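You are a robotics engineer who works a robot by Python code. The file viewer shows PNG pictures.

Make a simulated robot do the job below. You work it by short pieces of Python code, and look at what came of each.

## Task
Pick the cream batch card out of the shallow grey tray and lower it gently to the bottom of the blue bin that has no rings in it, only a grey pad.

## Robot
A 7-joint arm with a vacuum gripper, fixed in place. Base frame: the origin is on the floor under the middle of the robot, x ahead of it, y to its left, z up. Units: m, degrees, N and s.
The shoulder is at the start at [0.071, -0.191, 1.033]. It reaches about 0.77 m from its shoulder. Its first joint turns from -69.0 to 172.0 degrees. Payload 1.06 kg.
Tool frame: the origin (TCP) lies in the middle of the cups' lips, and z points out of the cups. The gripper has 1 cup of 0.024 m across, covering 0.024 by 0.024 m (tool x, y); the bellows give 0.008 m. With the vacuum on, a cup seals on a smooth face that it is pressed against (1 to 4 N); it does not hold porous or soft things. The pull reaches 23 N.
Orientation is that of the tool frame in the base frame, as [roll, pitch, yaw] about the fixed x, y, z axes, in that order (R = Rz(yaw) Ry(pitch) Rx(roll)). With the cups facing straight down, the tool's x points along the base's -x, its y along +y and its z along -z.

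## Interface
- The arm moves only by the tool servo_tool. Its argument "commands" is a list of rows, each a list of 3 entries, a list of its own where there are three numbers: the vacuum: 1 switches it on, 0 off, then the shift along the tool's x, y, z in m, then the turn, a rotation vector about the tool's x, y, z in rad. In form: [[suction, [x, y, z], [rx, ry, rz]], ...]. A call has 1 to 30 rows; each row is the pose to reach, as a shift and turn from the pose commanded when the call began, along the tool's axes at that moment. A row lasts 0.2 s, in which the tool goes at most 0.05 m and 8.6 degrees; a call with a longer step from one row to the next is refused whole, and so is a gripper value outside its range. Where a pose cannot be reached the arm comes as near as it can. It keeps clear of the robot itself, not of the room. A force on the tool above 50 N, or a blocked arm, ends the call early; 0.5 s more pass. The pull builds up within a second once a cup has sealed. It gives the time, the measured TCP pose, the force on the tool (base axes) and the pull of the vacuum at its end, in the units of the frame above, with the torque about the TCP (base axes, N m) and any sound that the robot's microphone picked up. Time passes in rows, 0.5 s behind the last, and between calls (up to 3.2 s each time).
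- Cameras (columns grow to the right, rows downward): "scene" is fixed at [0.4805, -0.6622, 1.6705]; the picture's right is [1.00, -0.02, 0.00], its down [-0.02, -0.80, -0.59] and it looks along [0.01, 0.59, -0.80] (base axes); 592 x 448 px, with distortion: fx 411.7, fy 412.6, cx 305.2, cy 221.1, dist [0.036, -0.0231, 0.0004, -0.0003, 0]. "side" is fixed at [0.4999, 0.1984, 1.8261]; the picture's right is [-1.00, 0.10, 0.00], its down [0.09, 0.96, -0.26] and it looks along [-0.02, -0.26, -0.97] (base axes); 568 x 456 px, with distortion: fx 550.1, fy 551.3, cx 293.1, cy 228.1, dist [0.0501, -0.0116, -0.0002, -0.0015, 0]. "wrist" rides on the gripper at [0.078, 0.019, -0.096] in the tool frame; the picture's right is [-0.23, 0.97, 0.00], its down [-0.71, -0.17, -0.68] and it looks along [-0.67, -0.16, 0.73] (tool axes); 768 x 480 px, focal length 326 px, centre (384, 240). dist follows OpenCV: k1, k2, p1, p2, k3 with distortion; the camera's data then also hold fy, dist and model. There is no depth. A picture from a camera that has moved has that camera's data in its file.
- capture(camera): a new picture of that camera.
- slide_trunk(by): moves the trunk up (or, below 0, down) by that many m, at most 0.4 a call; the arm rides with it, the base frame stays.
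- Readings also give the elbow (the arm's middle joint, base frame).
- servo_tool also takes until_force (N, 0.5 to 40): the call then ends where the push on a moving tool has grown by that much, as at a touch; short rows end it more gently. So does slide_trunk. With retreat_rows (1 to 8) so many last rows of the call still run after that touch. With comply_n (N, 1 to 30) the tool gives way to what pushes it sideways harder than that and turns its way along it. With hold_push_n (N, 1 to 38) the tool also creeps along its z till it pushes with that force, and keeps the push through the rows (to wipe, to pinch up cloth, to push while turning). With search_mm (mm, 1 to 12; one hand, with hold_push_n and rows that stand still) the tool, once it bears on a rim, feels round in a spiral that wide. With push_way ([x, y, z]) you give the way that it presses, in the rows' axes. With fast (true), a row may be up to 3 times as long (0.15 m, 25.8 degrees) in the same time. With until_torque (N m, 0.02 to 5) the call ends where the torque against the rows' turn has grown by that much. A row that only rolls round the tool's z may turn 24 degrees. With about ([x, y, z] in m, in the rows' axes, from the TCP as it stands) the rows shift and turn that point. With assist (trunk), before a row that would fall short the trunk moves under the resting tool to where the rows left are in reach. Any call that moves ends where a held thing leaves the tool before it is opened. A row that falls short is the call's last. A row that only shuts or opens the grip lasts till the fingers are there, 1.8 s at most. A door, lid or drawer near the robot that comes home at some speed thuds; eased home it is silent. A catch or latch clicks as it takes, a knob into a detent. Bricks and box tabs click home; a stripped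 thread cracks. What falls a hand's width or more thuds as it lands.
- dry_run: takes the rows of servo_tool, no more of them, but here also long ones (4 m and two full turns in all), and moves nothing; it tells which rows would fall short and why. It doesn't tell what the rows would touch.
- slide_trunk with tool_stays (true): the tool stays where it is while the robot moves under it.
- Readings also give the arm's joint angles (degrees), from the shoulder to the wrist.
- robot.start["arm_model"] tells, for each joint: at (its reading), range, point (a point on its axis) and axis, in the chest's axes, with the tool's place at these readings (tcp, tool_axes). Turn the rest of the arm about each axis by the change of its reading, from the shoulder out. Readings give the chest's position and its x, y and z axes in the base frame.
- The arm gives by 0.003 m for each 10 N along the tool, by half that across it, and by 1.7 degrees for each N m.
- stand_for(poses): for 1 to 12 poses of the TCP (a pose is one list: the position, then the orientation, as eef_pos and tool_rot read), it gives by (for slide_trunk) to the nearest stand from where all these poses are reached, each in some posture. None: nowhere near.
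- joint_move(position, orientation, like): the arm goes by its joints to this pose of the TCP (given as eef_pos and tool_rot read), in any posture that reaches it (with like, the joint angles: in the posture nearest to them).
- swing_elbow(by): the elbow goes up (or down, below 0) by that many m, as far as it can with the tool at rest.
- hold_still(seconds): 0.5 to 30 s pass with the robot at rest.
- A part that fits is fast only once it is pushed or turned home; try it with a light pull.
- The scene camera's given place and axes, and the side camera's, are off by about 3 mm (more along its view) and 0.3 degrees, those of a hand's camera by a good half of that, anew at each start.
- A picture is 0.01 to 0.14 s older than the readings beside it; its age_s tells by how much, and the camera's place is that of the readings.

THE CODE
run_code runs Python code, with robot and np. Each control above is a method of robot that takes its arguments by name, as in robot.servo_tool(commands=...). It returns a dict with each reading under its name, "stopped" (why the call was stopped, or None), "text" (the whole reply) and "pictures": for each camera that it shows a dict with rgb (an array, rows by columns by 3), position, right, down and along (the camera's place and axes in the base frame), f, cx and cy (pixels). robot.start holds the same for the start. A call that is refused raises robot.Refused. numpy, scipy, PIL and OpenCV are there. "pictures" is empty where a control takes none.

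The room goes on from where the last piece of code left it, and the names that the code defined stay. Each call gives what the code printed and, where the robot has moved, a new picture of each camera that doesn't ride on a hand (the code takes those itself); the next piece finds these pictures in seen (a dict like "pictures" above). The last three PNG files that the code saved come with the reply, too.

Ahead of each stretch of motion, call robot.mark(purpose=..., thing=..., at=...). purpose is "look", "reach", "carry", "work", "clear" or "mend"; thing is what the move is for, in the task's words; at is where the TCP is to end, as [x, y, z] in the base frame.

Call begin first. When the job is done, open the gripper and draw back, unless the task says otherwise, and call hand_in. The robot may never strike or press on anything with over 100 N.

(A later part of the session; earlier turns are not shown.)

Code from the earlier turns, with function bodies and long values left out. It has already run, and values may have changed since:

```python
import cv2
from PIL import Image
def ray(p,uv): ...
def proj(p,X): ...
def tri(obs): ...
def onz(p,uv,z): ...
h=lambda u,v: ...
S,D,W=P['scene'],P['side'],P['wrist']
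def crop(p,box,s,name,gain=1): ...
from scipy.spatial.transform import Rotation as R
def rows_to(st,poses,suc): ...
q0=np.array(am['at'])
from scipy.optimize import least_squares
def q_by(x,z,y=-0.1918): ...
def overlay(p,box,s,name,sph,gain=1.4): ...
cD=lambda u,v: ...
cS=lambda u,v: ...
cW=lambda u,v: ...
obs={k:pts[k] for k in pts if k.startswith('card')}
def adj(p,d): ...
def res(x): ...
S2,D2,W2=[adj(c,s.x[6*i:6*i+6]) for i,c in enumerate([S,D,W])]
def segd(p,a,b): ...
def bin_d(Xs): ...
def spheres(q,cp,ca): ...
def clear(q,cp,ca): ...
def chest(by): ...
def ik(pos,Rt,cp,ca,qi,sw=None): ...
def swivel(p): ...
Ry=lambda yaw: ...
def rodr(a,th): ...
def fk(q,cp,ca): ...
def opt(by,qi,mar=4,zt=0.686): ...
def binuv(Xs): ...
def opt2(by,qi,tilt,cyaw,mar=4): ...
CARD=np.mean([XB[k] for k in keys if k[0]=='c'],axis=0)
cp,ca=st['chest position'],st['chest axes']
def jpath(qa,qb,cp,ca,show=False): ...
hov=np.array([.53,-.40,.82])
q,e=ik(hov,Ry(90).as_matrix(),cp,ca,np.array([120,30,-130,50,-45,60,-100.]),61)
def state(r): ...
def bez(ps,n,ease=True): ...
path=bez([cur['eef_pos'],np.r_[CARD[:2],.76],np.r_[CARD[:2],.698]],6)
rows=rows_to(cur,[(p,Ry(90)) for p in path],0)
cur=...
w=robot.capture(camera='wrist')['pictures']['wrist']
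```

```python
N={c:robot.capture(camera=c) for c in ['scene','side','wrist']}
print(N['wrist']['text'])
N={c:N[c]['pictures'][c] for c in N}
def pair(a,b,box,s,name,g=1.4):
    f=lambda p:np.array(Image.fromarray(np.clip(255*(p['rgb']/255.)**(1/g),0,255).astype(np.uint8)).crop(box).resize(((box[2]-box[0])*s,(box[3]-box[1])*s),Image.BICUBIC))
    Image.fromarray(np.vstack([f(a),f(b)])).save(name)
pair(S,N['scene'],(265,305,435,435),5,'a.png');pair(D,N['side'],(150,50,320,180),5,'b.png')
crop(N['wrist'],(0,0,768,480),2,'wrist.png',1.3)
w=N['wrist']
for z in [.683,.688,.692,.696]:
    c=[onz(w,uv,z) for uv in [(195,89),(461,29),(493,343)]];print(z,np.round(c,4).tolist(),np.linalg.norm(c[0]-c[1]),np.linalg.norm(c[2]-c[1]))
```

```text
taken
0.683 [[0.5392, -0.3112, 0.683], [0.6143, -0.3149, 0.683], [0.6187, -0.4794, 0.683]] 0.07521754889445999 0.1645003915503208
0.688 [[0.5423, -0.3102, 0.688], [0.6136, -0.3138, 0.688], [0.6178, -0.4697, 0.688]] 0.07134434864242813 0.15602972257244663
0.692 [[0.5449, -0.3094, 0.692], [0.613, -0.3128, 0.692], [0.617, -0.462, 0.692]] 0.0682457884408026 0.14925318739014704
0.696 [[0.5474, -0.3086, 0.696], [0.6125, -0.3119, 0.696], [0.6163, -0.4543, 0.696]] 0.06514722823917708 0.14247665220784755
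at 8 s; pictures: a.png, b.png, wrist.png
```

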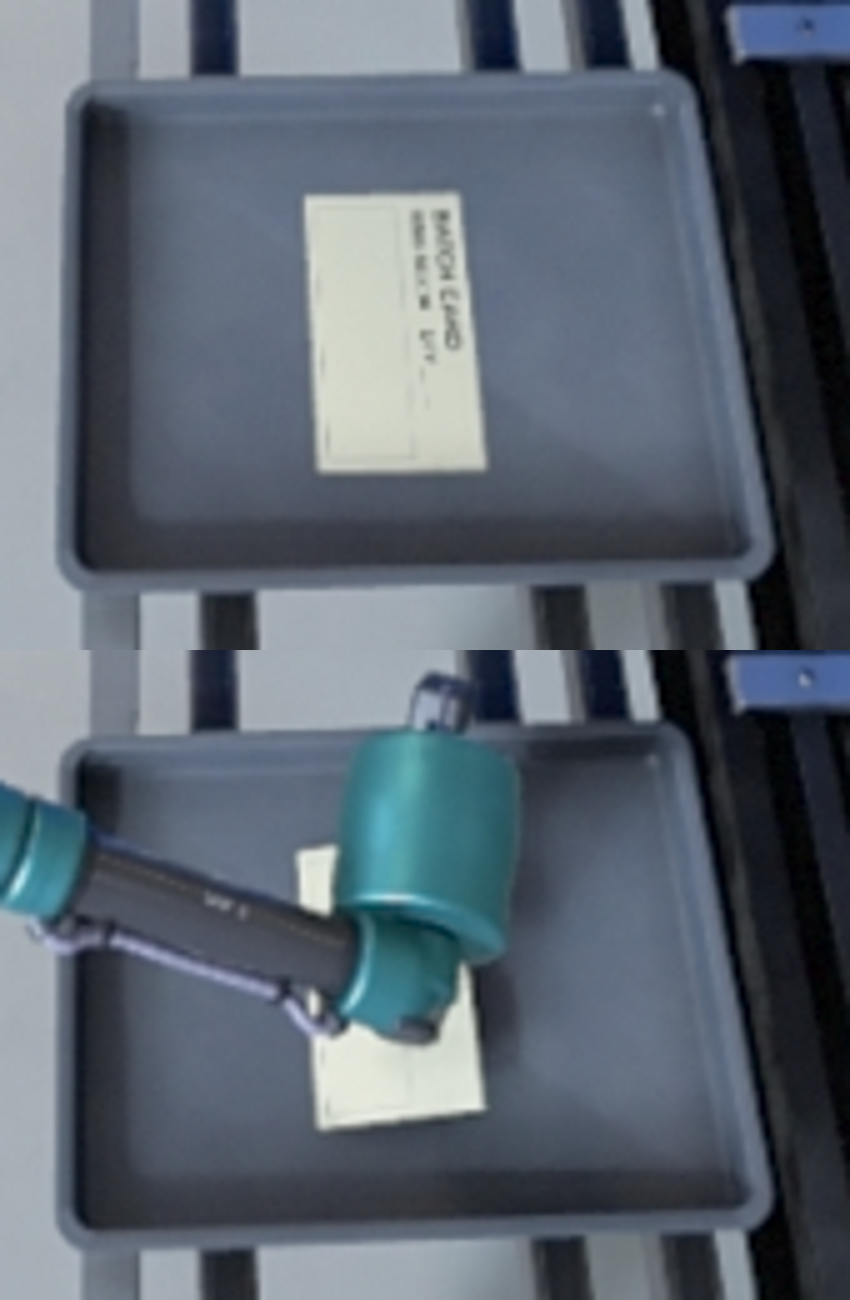

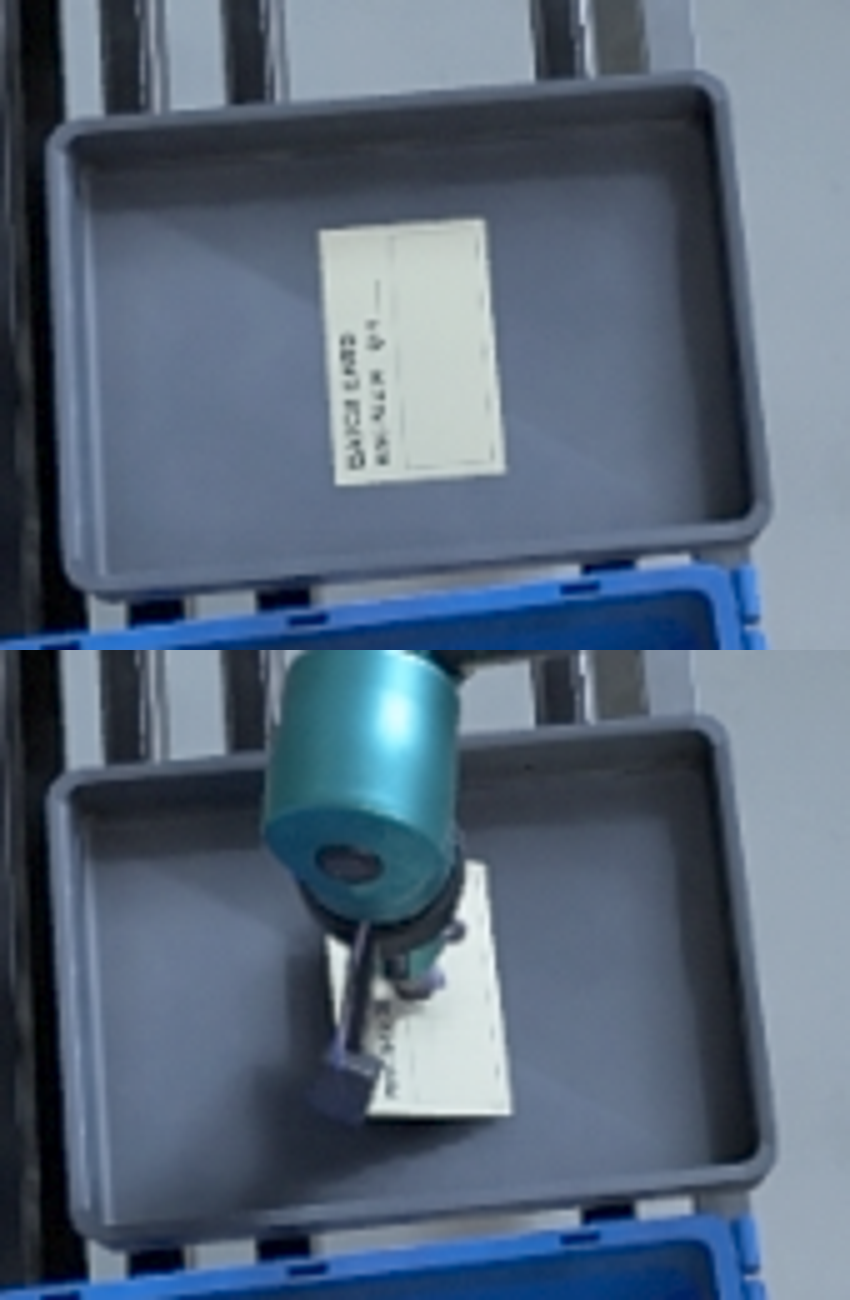

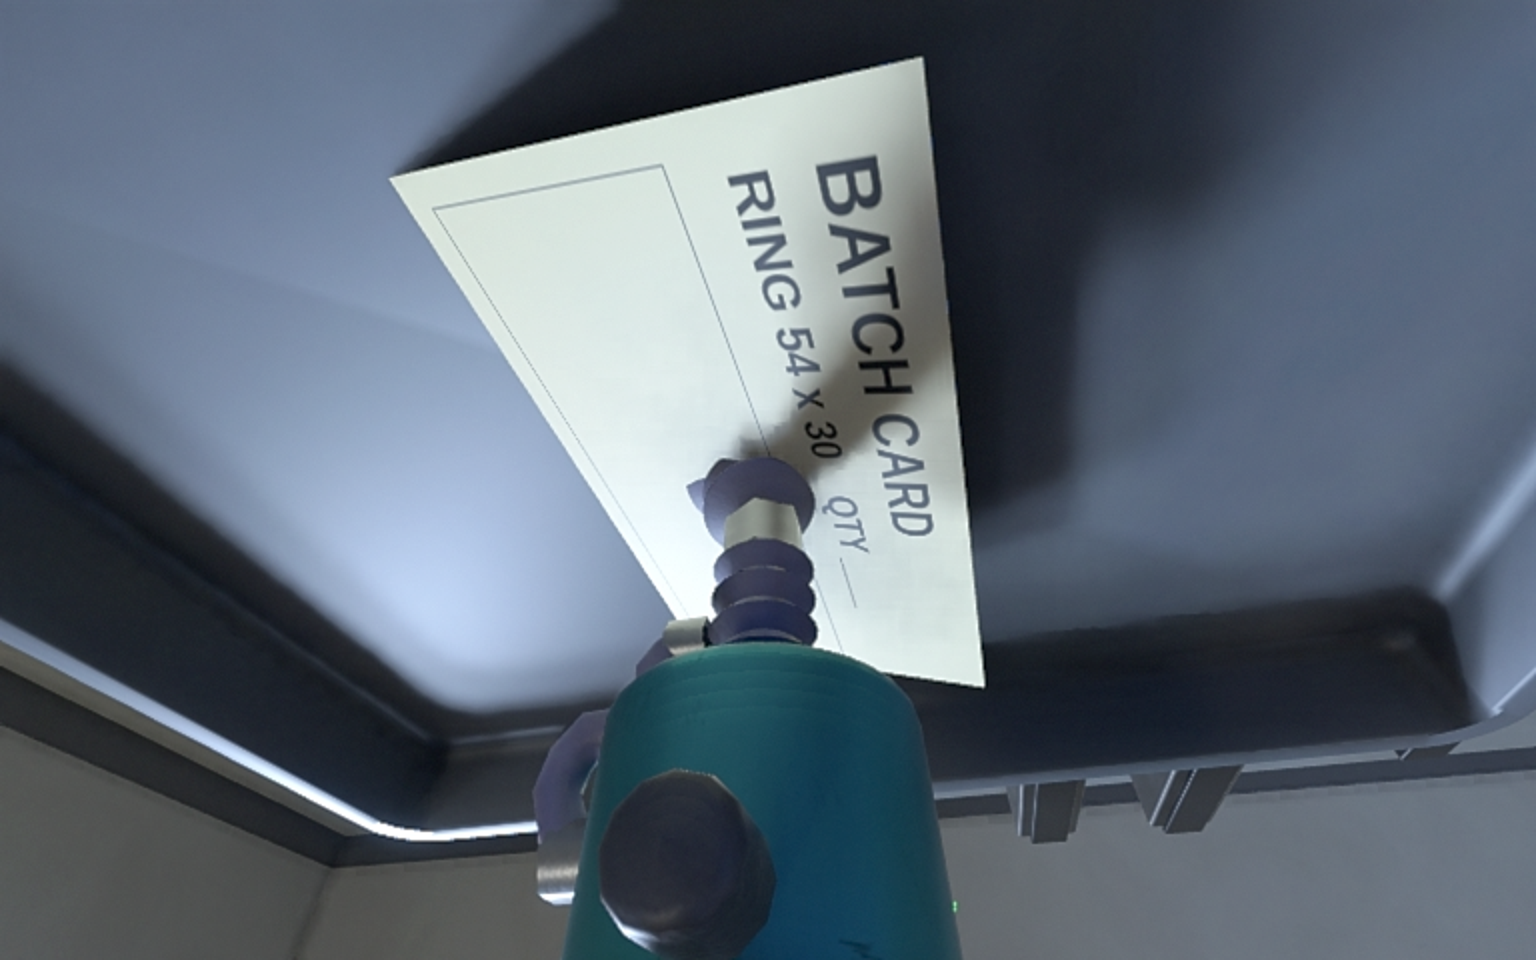

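```python
CL={'-+':[-.0377,.063,0],'++':[.0377,.063,0],'+-':[.0377,-.063,0],'--':[-.0377,-.063,0]}
def fitcard(ob,c0):
    def f(x):
        Rr=R.from_rotvec(x[3:]);return np.concatenate([proj(p,x[:3]+Rr.apply(CL[k]))[0]-uv for p,k,uv in ob])
    s=least_squares(f,np.r_[c0,0,0,0]);Rr=R.from_rotvec(s.x[3:])
    print('centre',np.round(s.x[:3],4),'rotvec deg',np.round(np.degrees(s.x[3:]),1),'res',np.round(s.fun,1))
    for k in CL:print(k,np.round(s.x[:3]+Rr.apply(CL[k]),4))
    return s.x[:3],Rr
a_=lambda u,v:(265+u/5-.5,305+(v-650)/5-.5);b_=lambda u,v:(150+u/5-.5,50+(v-650)/5-.5)
fitcard([(w,'-+',h(388,178)),(w,'++',h(922,57)),(w,'+-',h(985,687)),(S2,'-+',a_(296,851)),(S2,'--',a_(317,1130)),(S2,'+-',a_(487,1107)),(D2,'-+',b_(513,1115)),(D2,'--',b_(483,861))],CARD)
ws=[robot.capture(camera='wrist')['pictures']['wrist'] for i in range(3)]
print([x['age_s'] for x in ws]);Image.fromarray(np.vstack([x['rgb'] for x in ws])).save('wrist.png')
```

```text
centre [ 0.5765 -0.3732  0.6946] rotvec deg [  0.2 -17.4   1.3] res [ 0.   0.4 -0.1 -0.2 -0.5  0.1  1.2 -0.1  1.2 -0.4  0.3  0.1 -0.6  0.5
 -0.2  0.5]
-+ [ 0.5391 -0.311   0.6834]
++ [ 0.611  -0.3094  0.7059]
+- [ 0.6139 -0.4354  0.7059]
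-- [ 0.5419 -0.437   0.6834]
[0.042, 0.042, 0.042]
at 8 s; pictures: wrist.png
```

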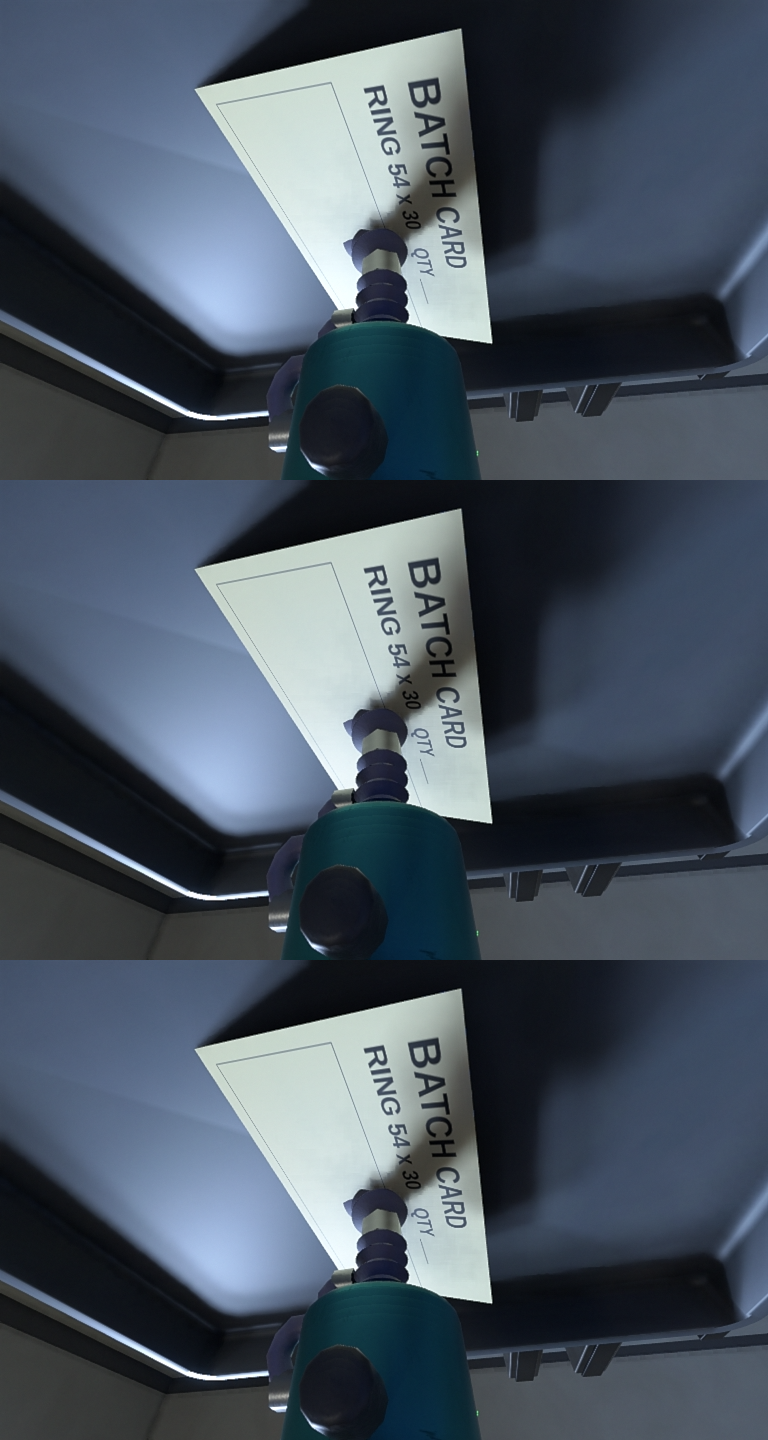

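```python
robot.mark(purpose='carry',thing='cream batch card',at=[0.56,-0.02,0.69])
cur=robot.servo_tool(commands=rows_to(cur,[(np.r_[CARD[:2],z],Ry(90)) for z in [.69,.70,.715,.735,.75]],1));print(cur['text']);state(cur)
w=robot.capture(camera='wrist')['pictures']['wrist'];crop(w,(0,0,768,480),2,'wrist.png',1.2)
```

```text
clock: 9.5
eef_pos: [0.5778, -0.374, 0.712]
tool_rot: [179.8, -0.5, 90.5]
force: [0.3, 0.9, -0.1]
torque: [0.0, 0.02, 0.02]
pull: 0.0
joint angles: [114.8, 40.1, -119.4, 35.0, -63.6, 67.2, -99.8]
elbow: [0.3131, -0.3661, 0.9912]
joints allow a turn about the tool's z of: [270.0, -70.0]
trunk travel left (down, up): [-0.328, 0.164]
chest position: [0.0541, 0.0001, 1.044]
chest axes: [[0.8553, 0.0, -0.5182], [0.0, 1.0, 0.0], [0.5182, 0.0, 0.8553]]
stopped in row 4: the held thing left the tool; the commanded pose is now the measured one
fk err [0.0018 0.0011 0.0018] [ 0.0019 -0.0002  0.0009] sw 69.4 {'fore': 0.2232, 'wrist': 0.153, 'tool': 0.1725, 'cam': 0.0981, 'upper': 0.1998}
at 10 s; pictures: scene, side, wrist.png
```

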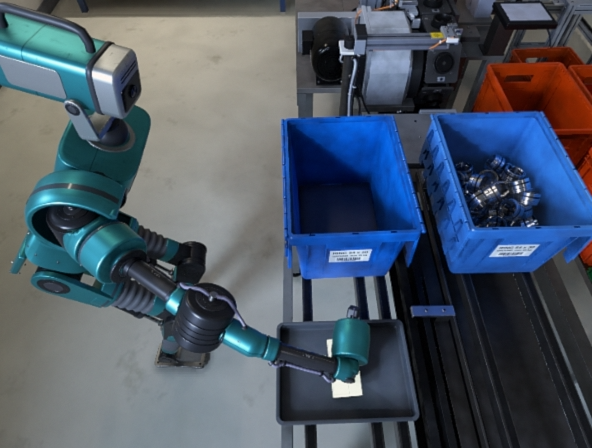

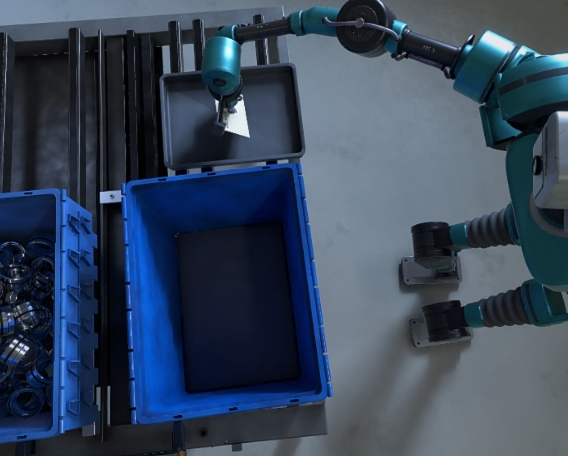

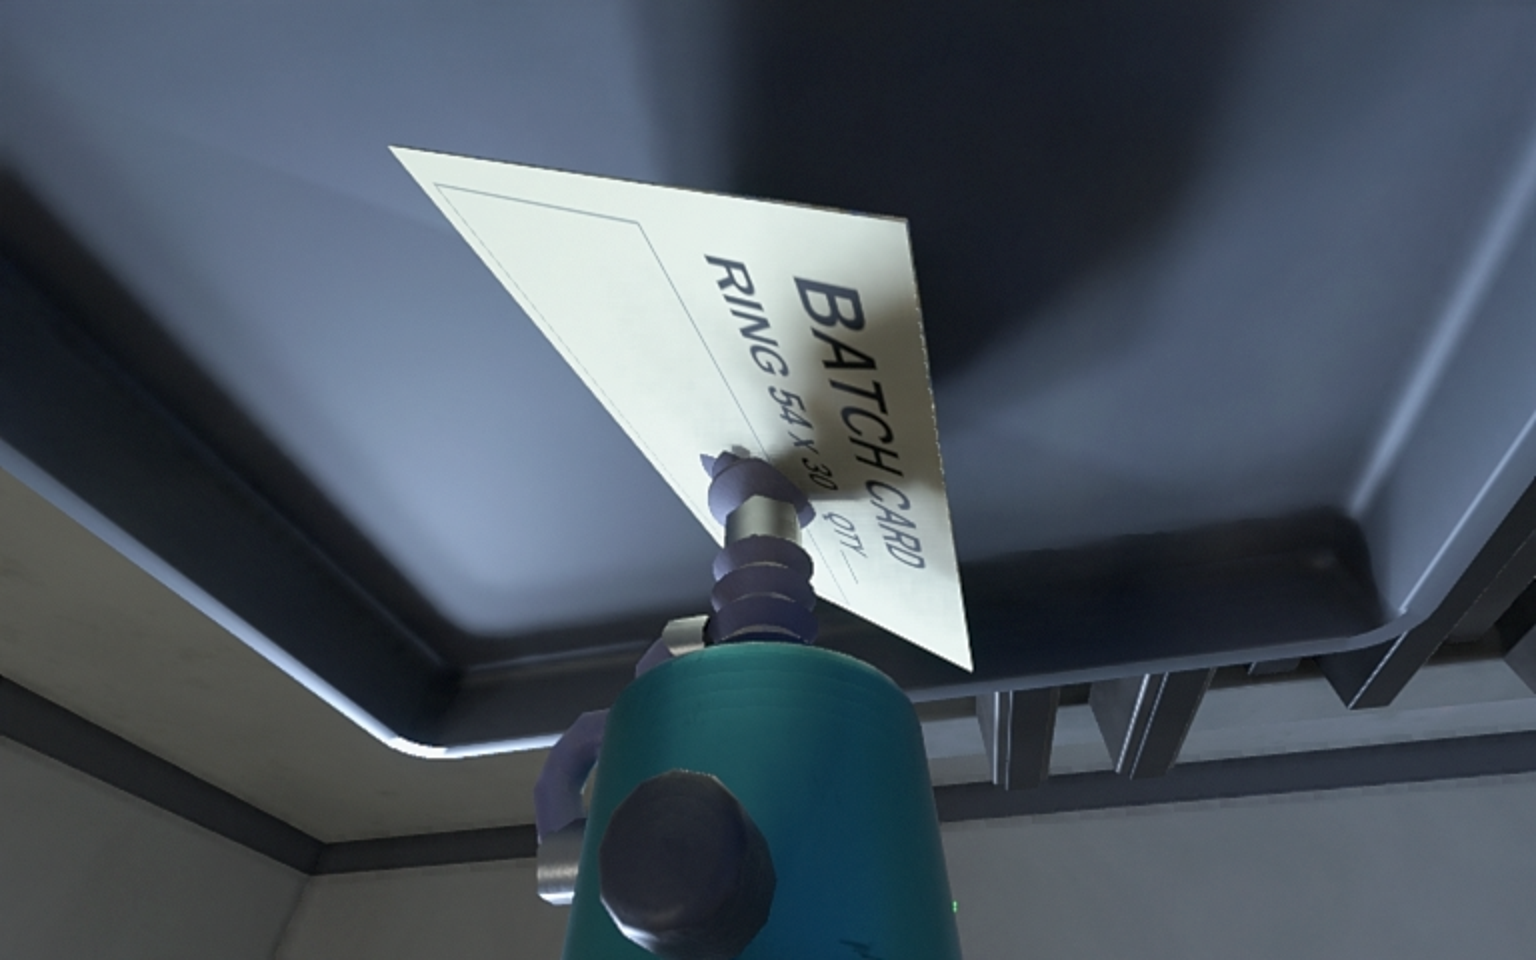

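```python
N={c:robot.capture(camera=c)['pictures'][c] for c in ['scene','side','wrist']}
crop(N['scene'],(300,310,400,420),9,'a.png',1.2);crop(N['side'],(190,60,280,160),10,'b.png',1.3)
crop(N['wrist'],(300,170,460,330),7,'wrist.png',1.5)
w=N['wrist']
fitcard([(w,'-+',h(388,146)),(w,'++',h(906,221)),(w,'+-',h(973,672)),(S2,'-+',(326,339)),(S2,'--',(332.5,397.5)),(S2,'+-',(362.5,394.5)),(D2,'-+',(249.5,137))],CARD+[0,0,.03])
```

```text
centre [ 0.5766 -0.3741  0.7222] rotvec deg [ 15.5 -36.6  -0.4] res [-0.1  0.1  0.  -0.  -0.1  0.   0.4  0.2  0.6 -0.2 -0.   0.3 -0.1  0.4]
-+ [ 0.5414 -0.31    0.7159]
++ [ 0.602  -0.3167  0.7602]
+- [ 0.6117 -0.4383  0.7285]
-- [ 0.5511 -0.4315  0.6841]
at 10 s; pictures: a.png, b.png, wrist.png
```

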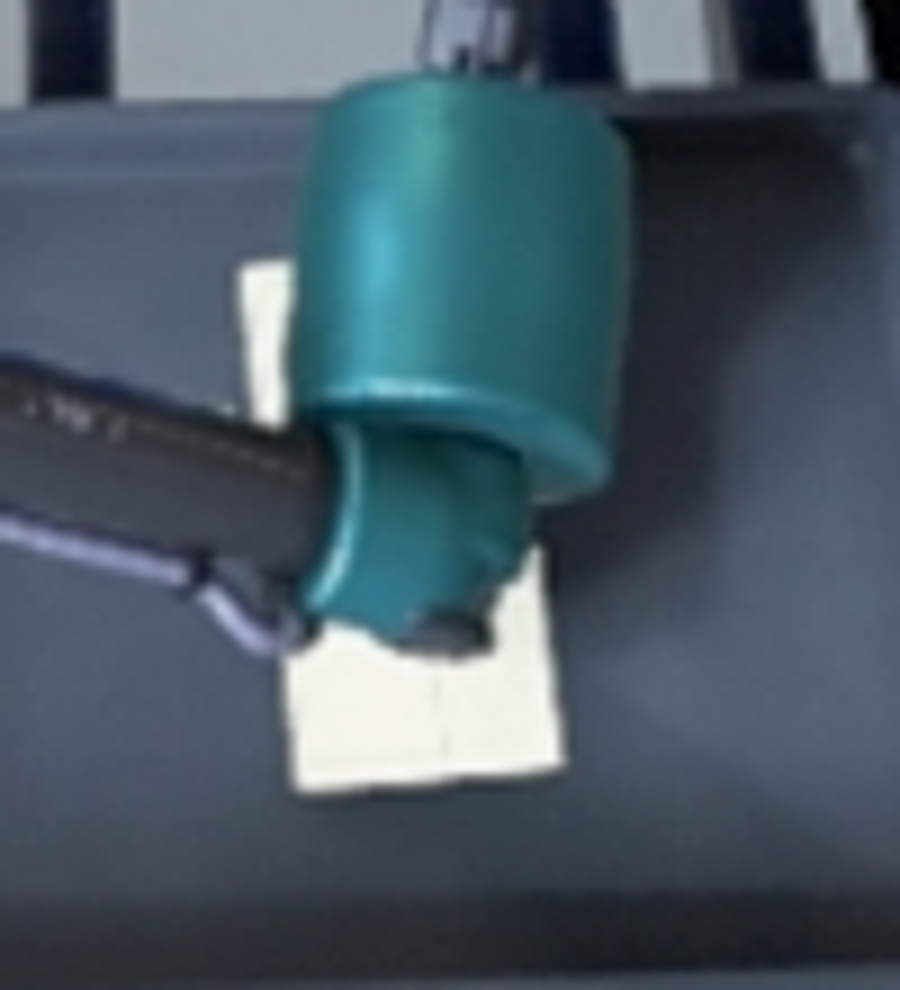

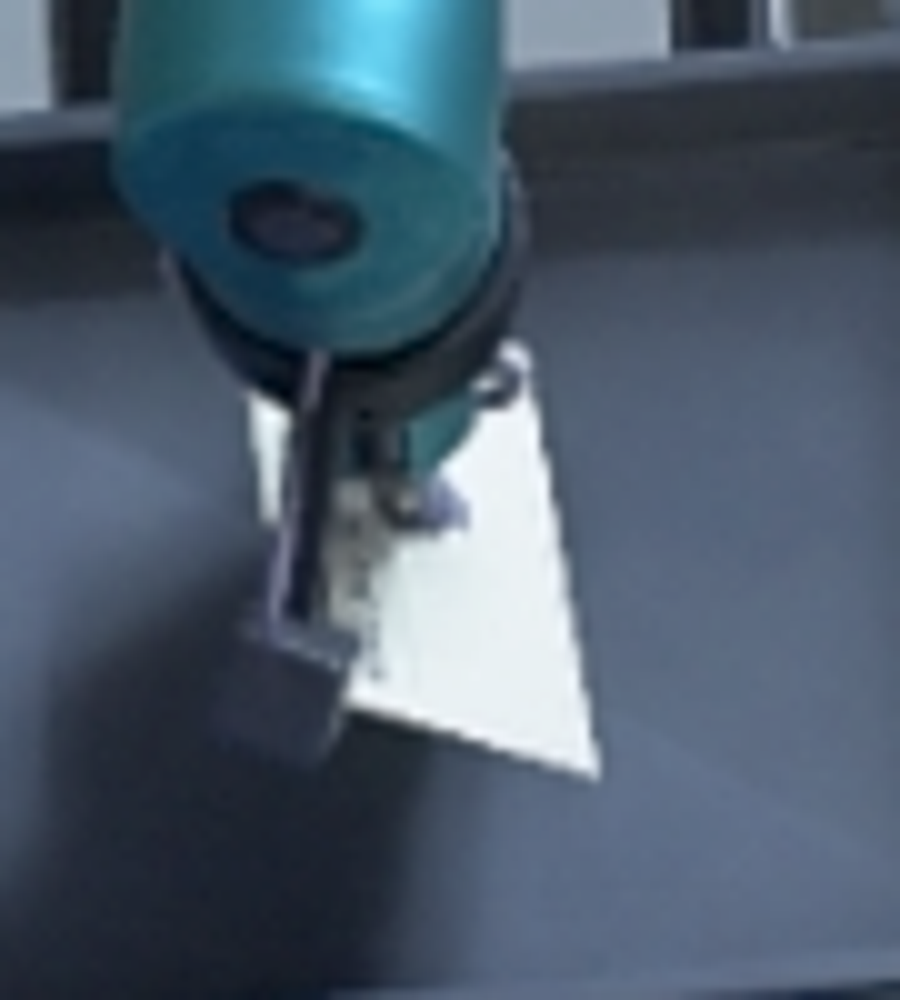

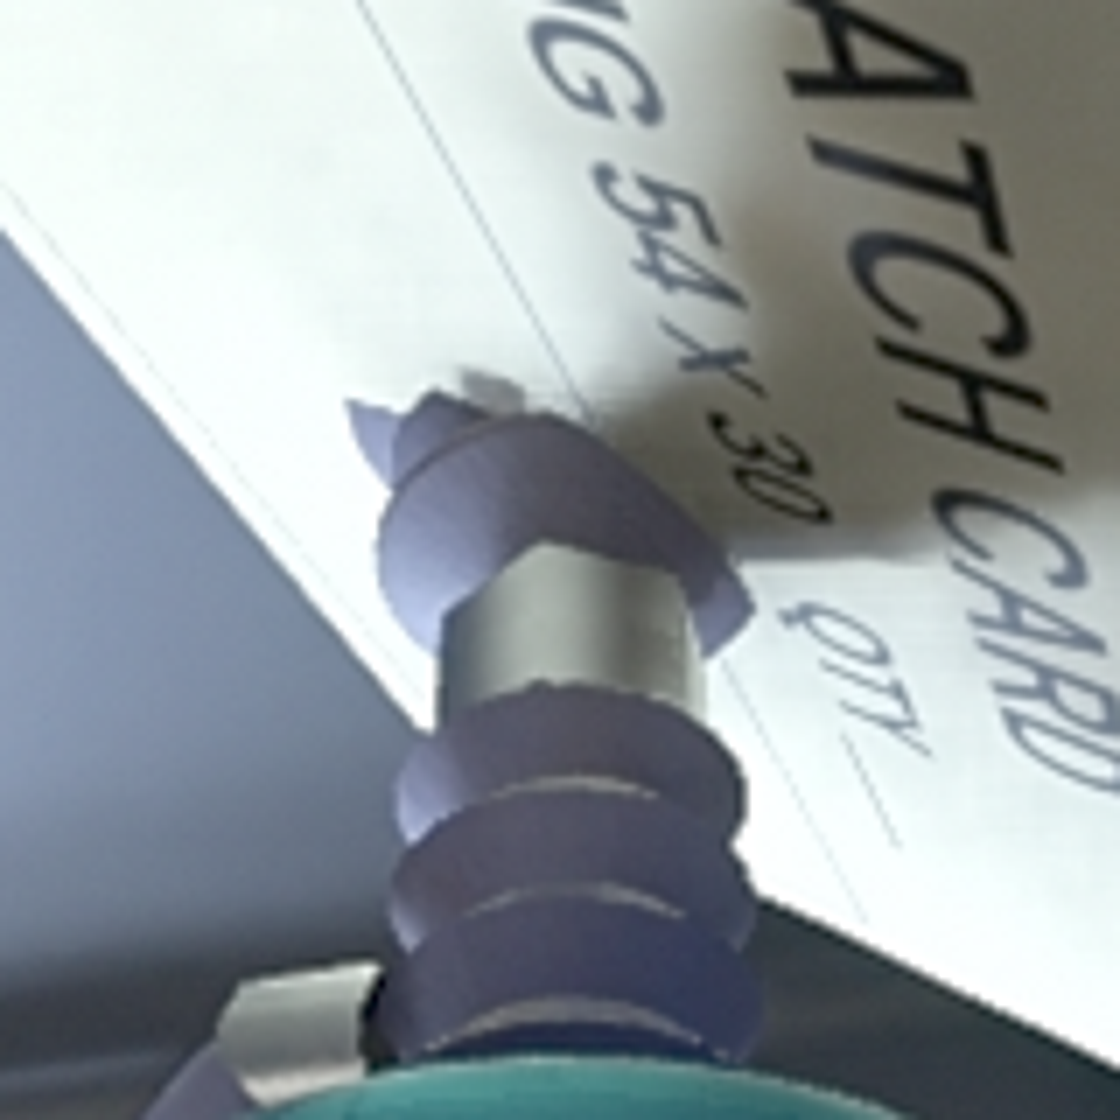

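```python
robot.mark(purpose='mend',thing='cream batch card',at=list(cur['eef_pos']))
cur=robot.servo_tool(commands=[[0,[0,0,0],[0,0,0]]]*2);print(cur['text'])
w=robot.capture(camera='wrist')['pictures']['wrist'];crop(w,(0,0,768,480),2,'wrist.png',1.2)
```

```text
clock: 10.7
eef_pos: [0.5777, -0.3738, 0.7122]
tool_rot: [179.8, -0.5, 90.5]
force: [-0.3, 0.4, -0.3]
mean force: [0.08, 0.01, -0.14]
torque: [-0.01, 0.01, 0.0]
pull: 0.1
joint angles: [114.8, 40.2, -119.4, 35.1, -63.6, 67.2, -99.8]
elbow: [0.3131, -0.3661, 0.9912]
joints allow a turn about the tool's z of: [270.0, -70.0]
trunk travel left (down, up): [-0.328, 0.164]
chest position: [0.0541, 0.0001, 1.044]
chest axes: [[0.8553, 0.0, -0.5181], [0.0, 1.0, 0.0], [0.5181, 0.0, 0.8553]]
at 11 s; pictures: scene, side, wrist.png
```

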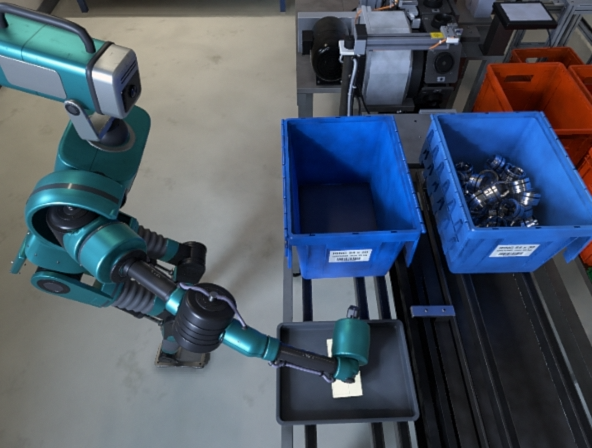

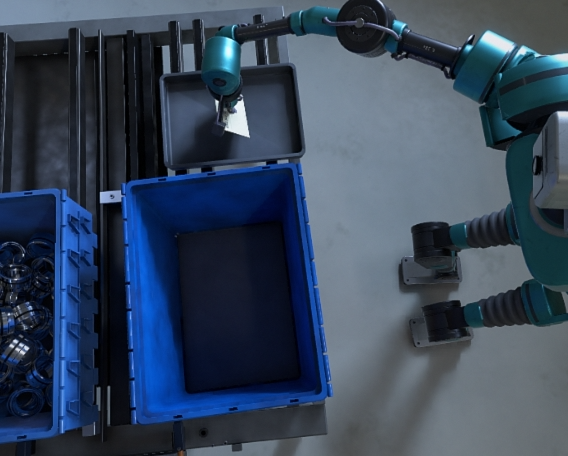

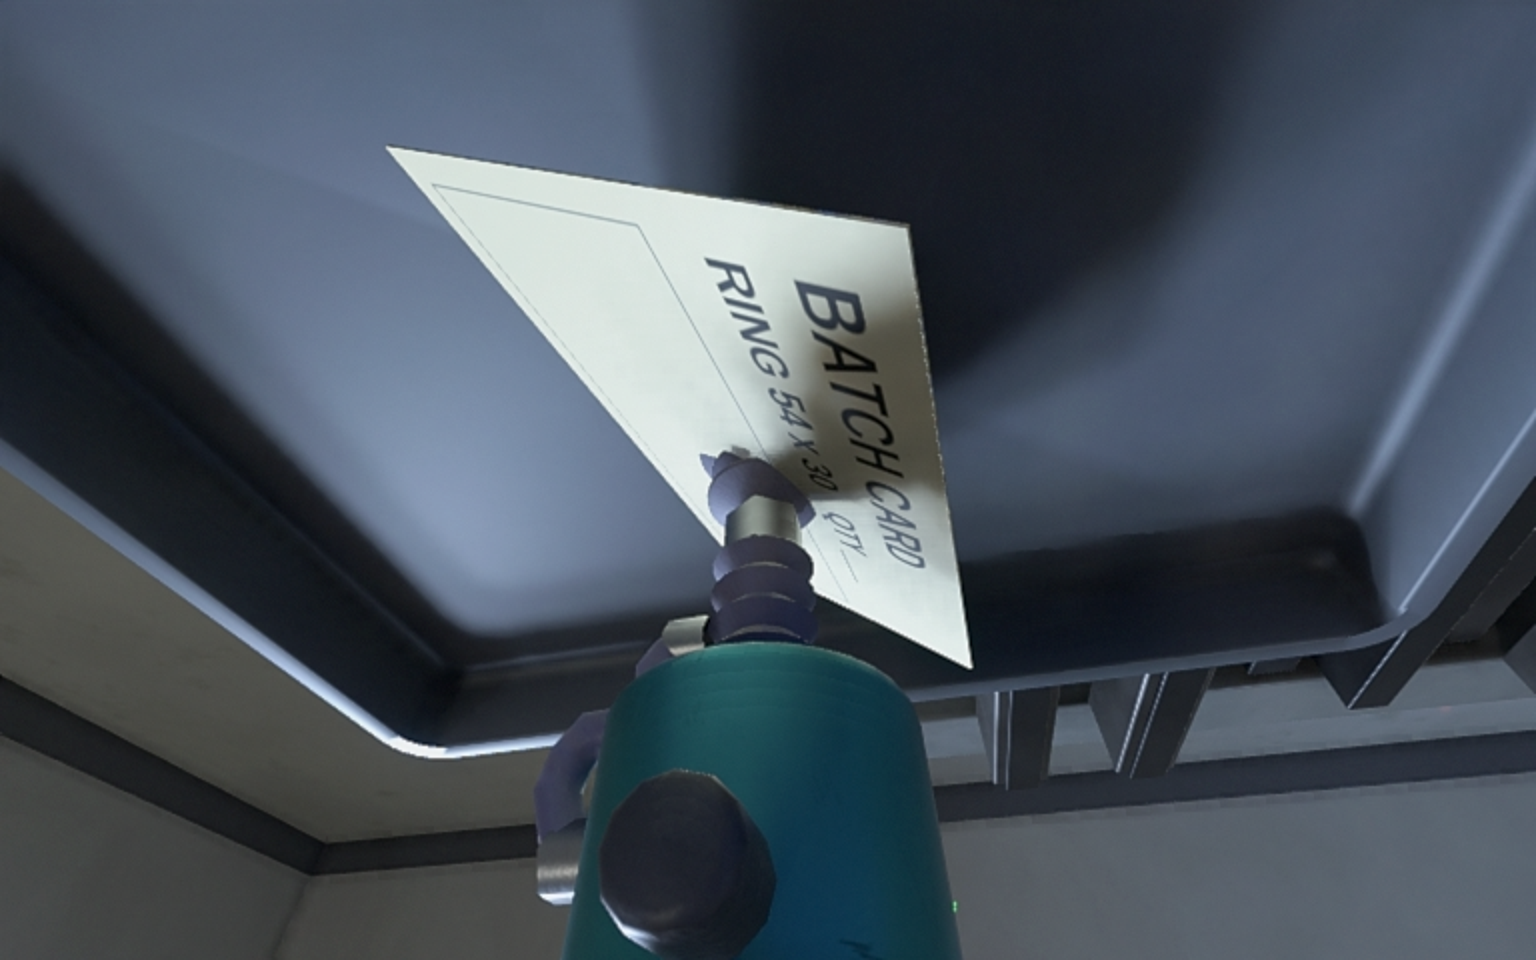

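```python
p0=np.array(cur['eef_pos']);d=np.array([.025,.012,.028])
robot.mark(purpose='mend',thing='cream batch card',at=(p0+d).tolist())
cur=robot.servo_tool(commands=rows_to(cur,[(p0+d*t,Ry(90)) for t in [.33,.67,1]],0));print(cur['text'])
w=robot.capture(camera='wrist')['pictures']['wrist'];crop(w,(0,0,768,480),2,'wrist.png',1.2)
```

```text
clock: 11.7
eef_pos: [0.6034, -0.3621, 0.7419]
tool_rot: [179.9, -0.1, 90.2]
force: [-0.1, -0.2, -0.5]
torque: [-0.01, -0.02, 0.01]
pull: 0.1
joint angles: [115.7, 34.0, -118.8, 25.2, -62.2, 72.6, -102.0]
elbow: [0.3312, -0.3382, 0.9922]
joints allow a turn about the tool's z of: [270.0, -70.0]
trunk travel left (down, up): [-0.328, 0.164]
chest position: [0.0541, 0.0, 1.044]
chest axes: [[0.8553, 0.0, -0.5181], [0.0, 1.0, 0.0001], [0.5181, -0.0001, 0.8553]]
at 12 s; pictures: scene, side, wrist.png
```

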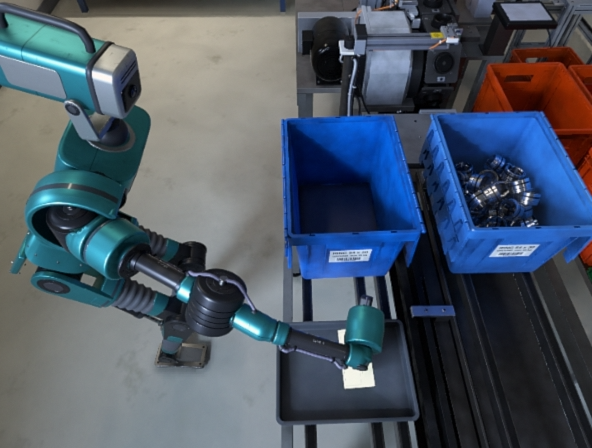

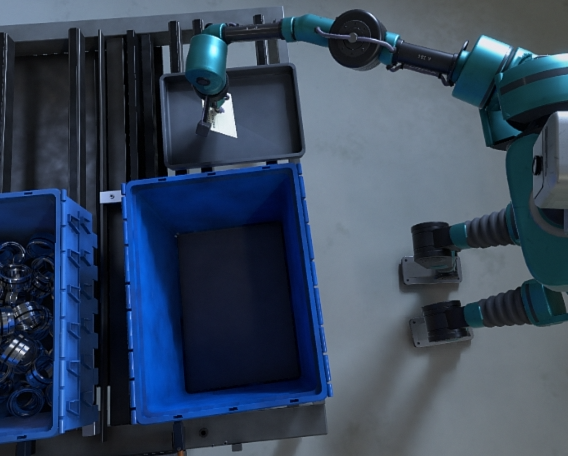

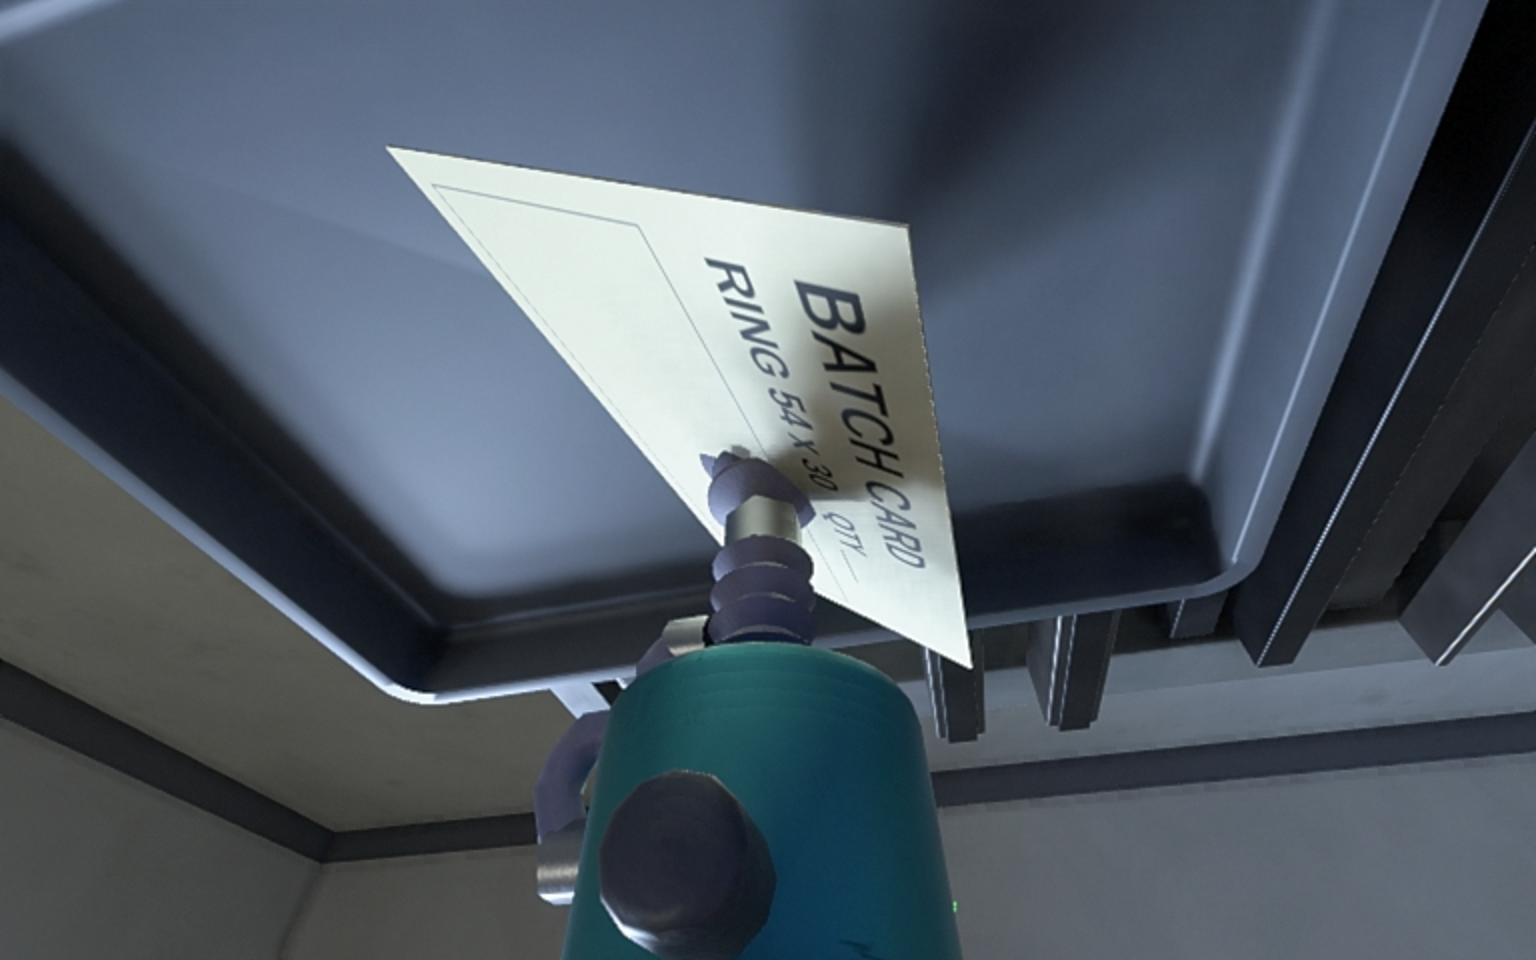

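```python
def card_corners_img(w):
    g=w['rgb'].astype(int);m=((g[...,1]>g[...,2]-2)&(g[...,0]>70)&(g[...,1]>90)).astype(np.uint8)
    n,l,s_,_=cv2.connectedComponentsWithStats(m);i=1+np.argmax(s_[1:,4])
    c=max(cv2.findContours((l==i).astype(np.uint8),cv2.RETR_EXTERNAL,cv2.CHAIN_APPROX_NONE)[0],key=len)
    return cv2.approxPolyDP(cv2.convexHull(c),6,True)[:,0]
p0=np.array([.595,-.362,.716])
robot.mark(purpose='mend',thing='cream batch card',at=[.595,-.362,.70])
cur=robot.servo_tool(commands=rows_to(cur,[((p0+cur['eef_pos'])/2,Ry(90)),(p0,Ry(90))]+[(p0-[0,0,dz],Ry(90)) for dz in np.arange(.002,.0161,.002)],0),until_force=3);print(cur['text'])
w=robot.capture(camera='wrist')['pictures']['wrist'];crop(w,(0,0,768,480),2,'wrist.png',1.2);print(card_corners_img(w))
```

```text
clock: 14.8
eef_pos: [0.5948, -0.3611, 0.7003]
tool_rot: [179.8, 0.0, 90.2]
force: [-0.1, 0.2, 0.6]
torque: [-0.03, 0.03, -0.01]
pull: 0.1
joint angles: [110.6, 33.5, -117.9, 24.1, -61.8, 68.5, -102.6]
elbow: [0.328, -0.3384, 0.9703]
joints allow a turn about the tool's z of: [270.0, -70.0]
trunk travel left (down, up): [-0.328, 0.164]
chest position: [0.0541, 0.0002, 1.044]
chest axes: [[0.8553, 0.0, -0.5181], [0.0, 1.0, -0.0001], [0.5181, 0.0, 0.8553]]
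[[356 292]
 [208  79]
 [449  64]
 [455 114]
 [440 165]]
at 15 s; pictures: scene, side, wrist.png
```

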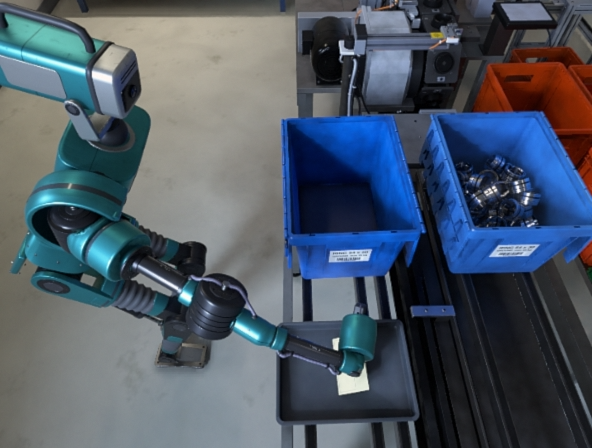

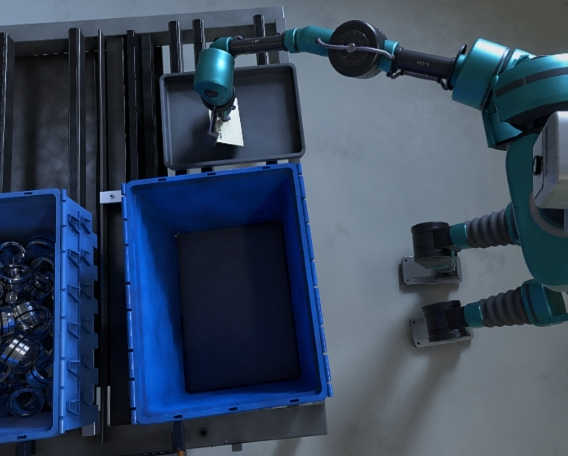

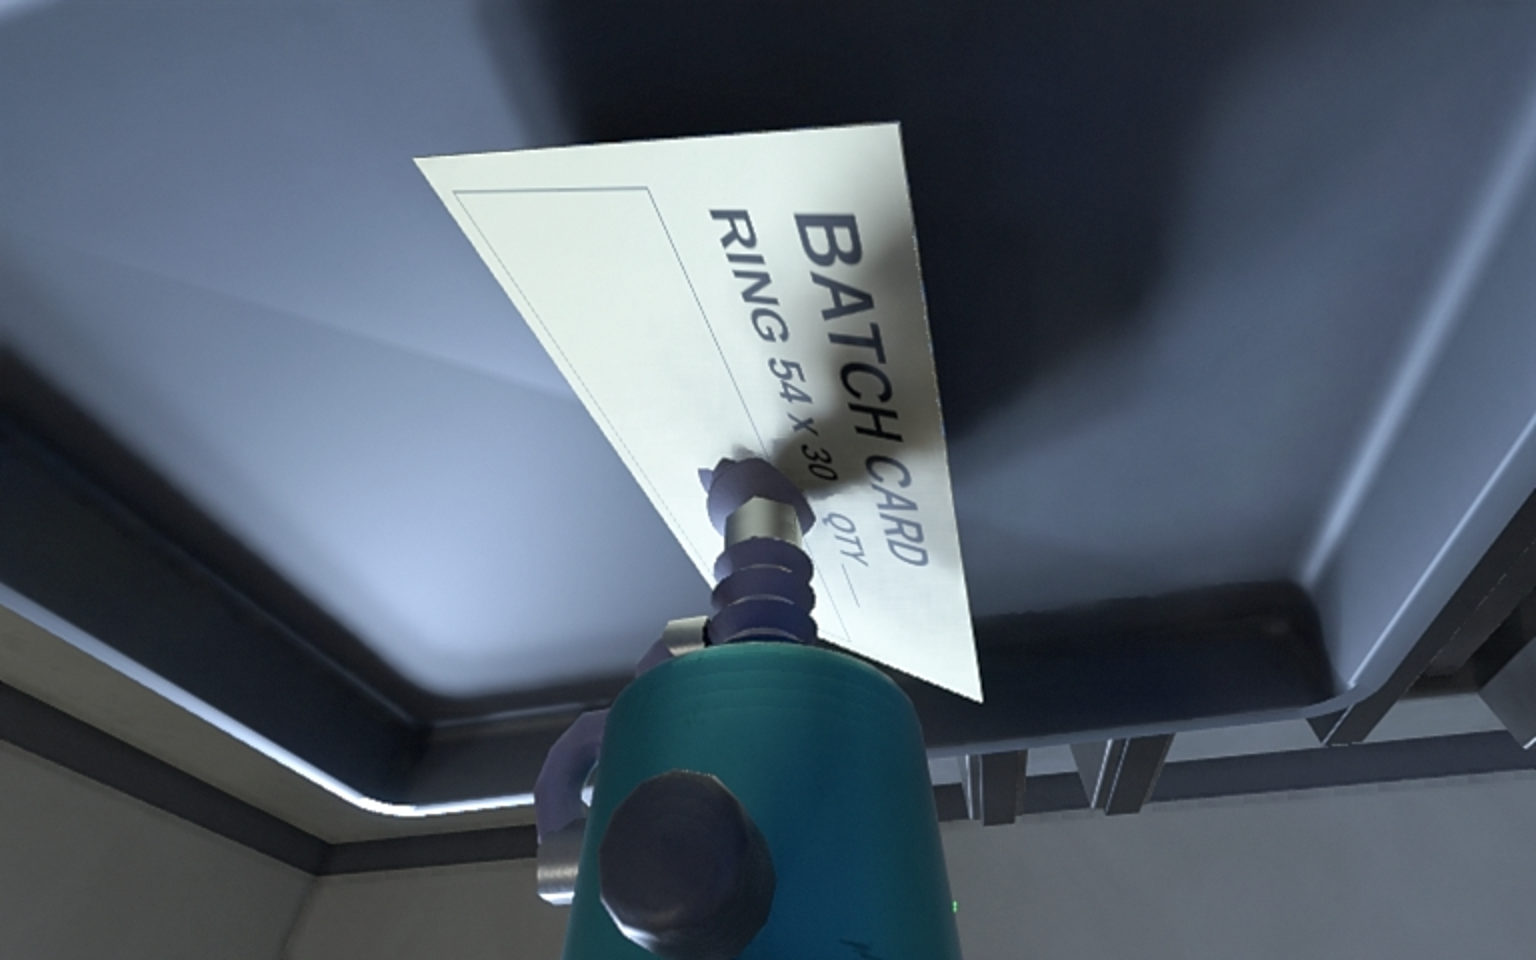

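```python
def lean(a,yaw=90):return R.from_euler('y',-a,degrees=True)*Ry(yaw)
p0=np.array(cur['eef_pos']);p1=np.array([.595,-.362,.735])
robot.mark(purpose='mend',thing='cream batch card',at=p1.tolist())
rows=rows_to(cur,[(p0+(p1-p0)*min(1,t*1.5),lean(35*t)) for t in np.linspace(0,1,7)[1:]],0)
d=robot.dry_run(commands=rows)['text'];print(d)
if d.startswith('every'):
    cur=robot.servo_tool(commands=rows);print(cur['text'])
    w=robot.capture(camera='wrist')['pictures']['wrist'];crop(w,(0,0,768,480),2,'wrist.png',1.2)
```

```text
every row is in reach
clock: 16.4
eef_pos: [0.5965, -0.3621, 0.7319]
tool_rot: [145.4, 0.3, 89.5]
force: [-0.7, 0.0, -0.6]
torque: [0.02, -0.01, -0.01]
pull: 0.1
joint angles: [123.0, 56.0, -123.4, 69.0, -88.9, 27.4, -71.0]
elbow: [0.2604, -0.4305, 1.0237]
joints allow a turn about the tool's z of: [250.0, -100.0]
trunk travel left (down, up): [-0.328, 0.164]
chest position: [0.0541, 0.0001, 1.0445]
chest axes: [[0.8556, 0.0, -0.5177], [0.0, 1.0, 0.0], [0.5177, 0.0, 0.8556]]
at 16 s; pictures: scene, side, wrist.png
```

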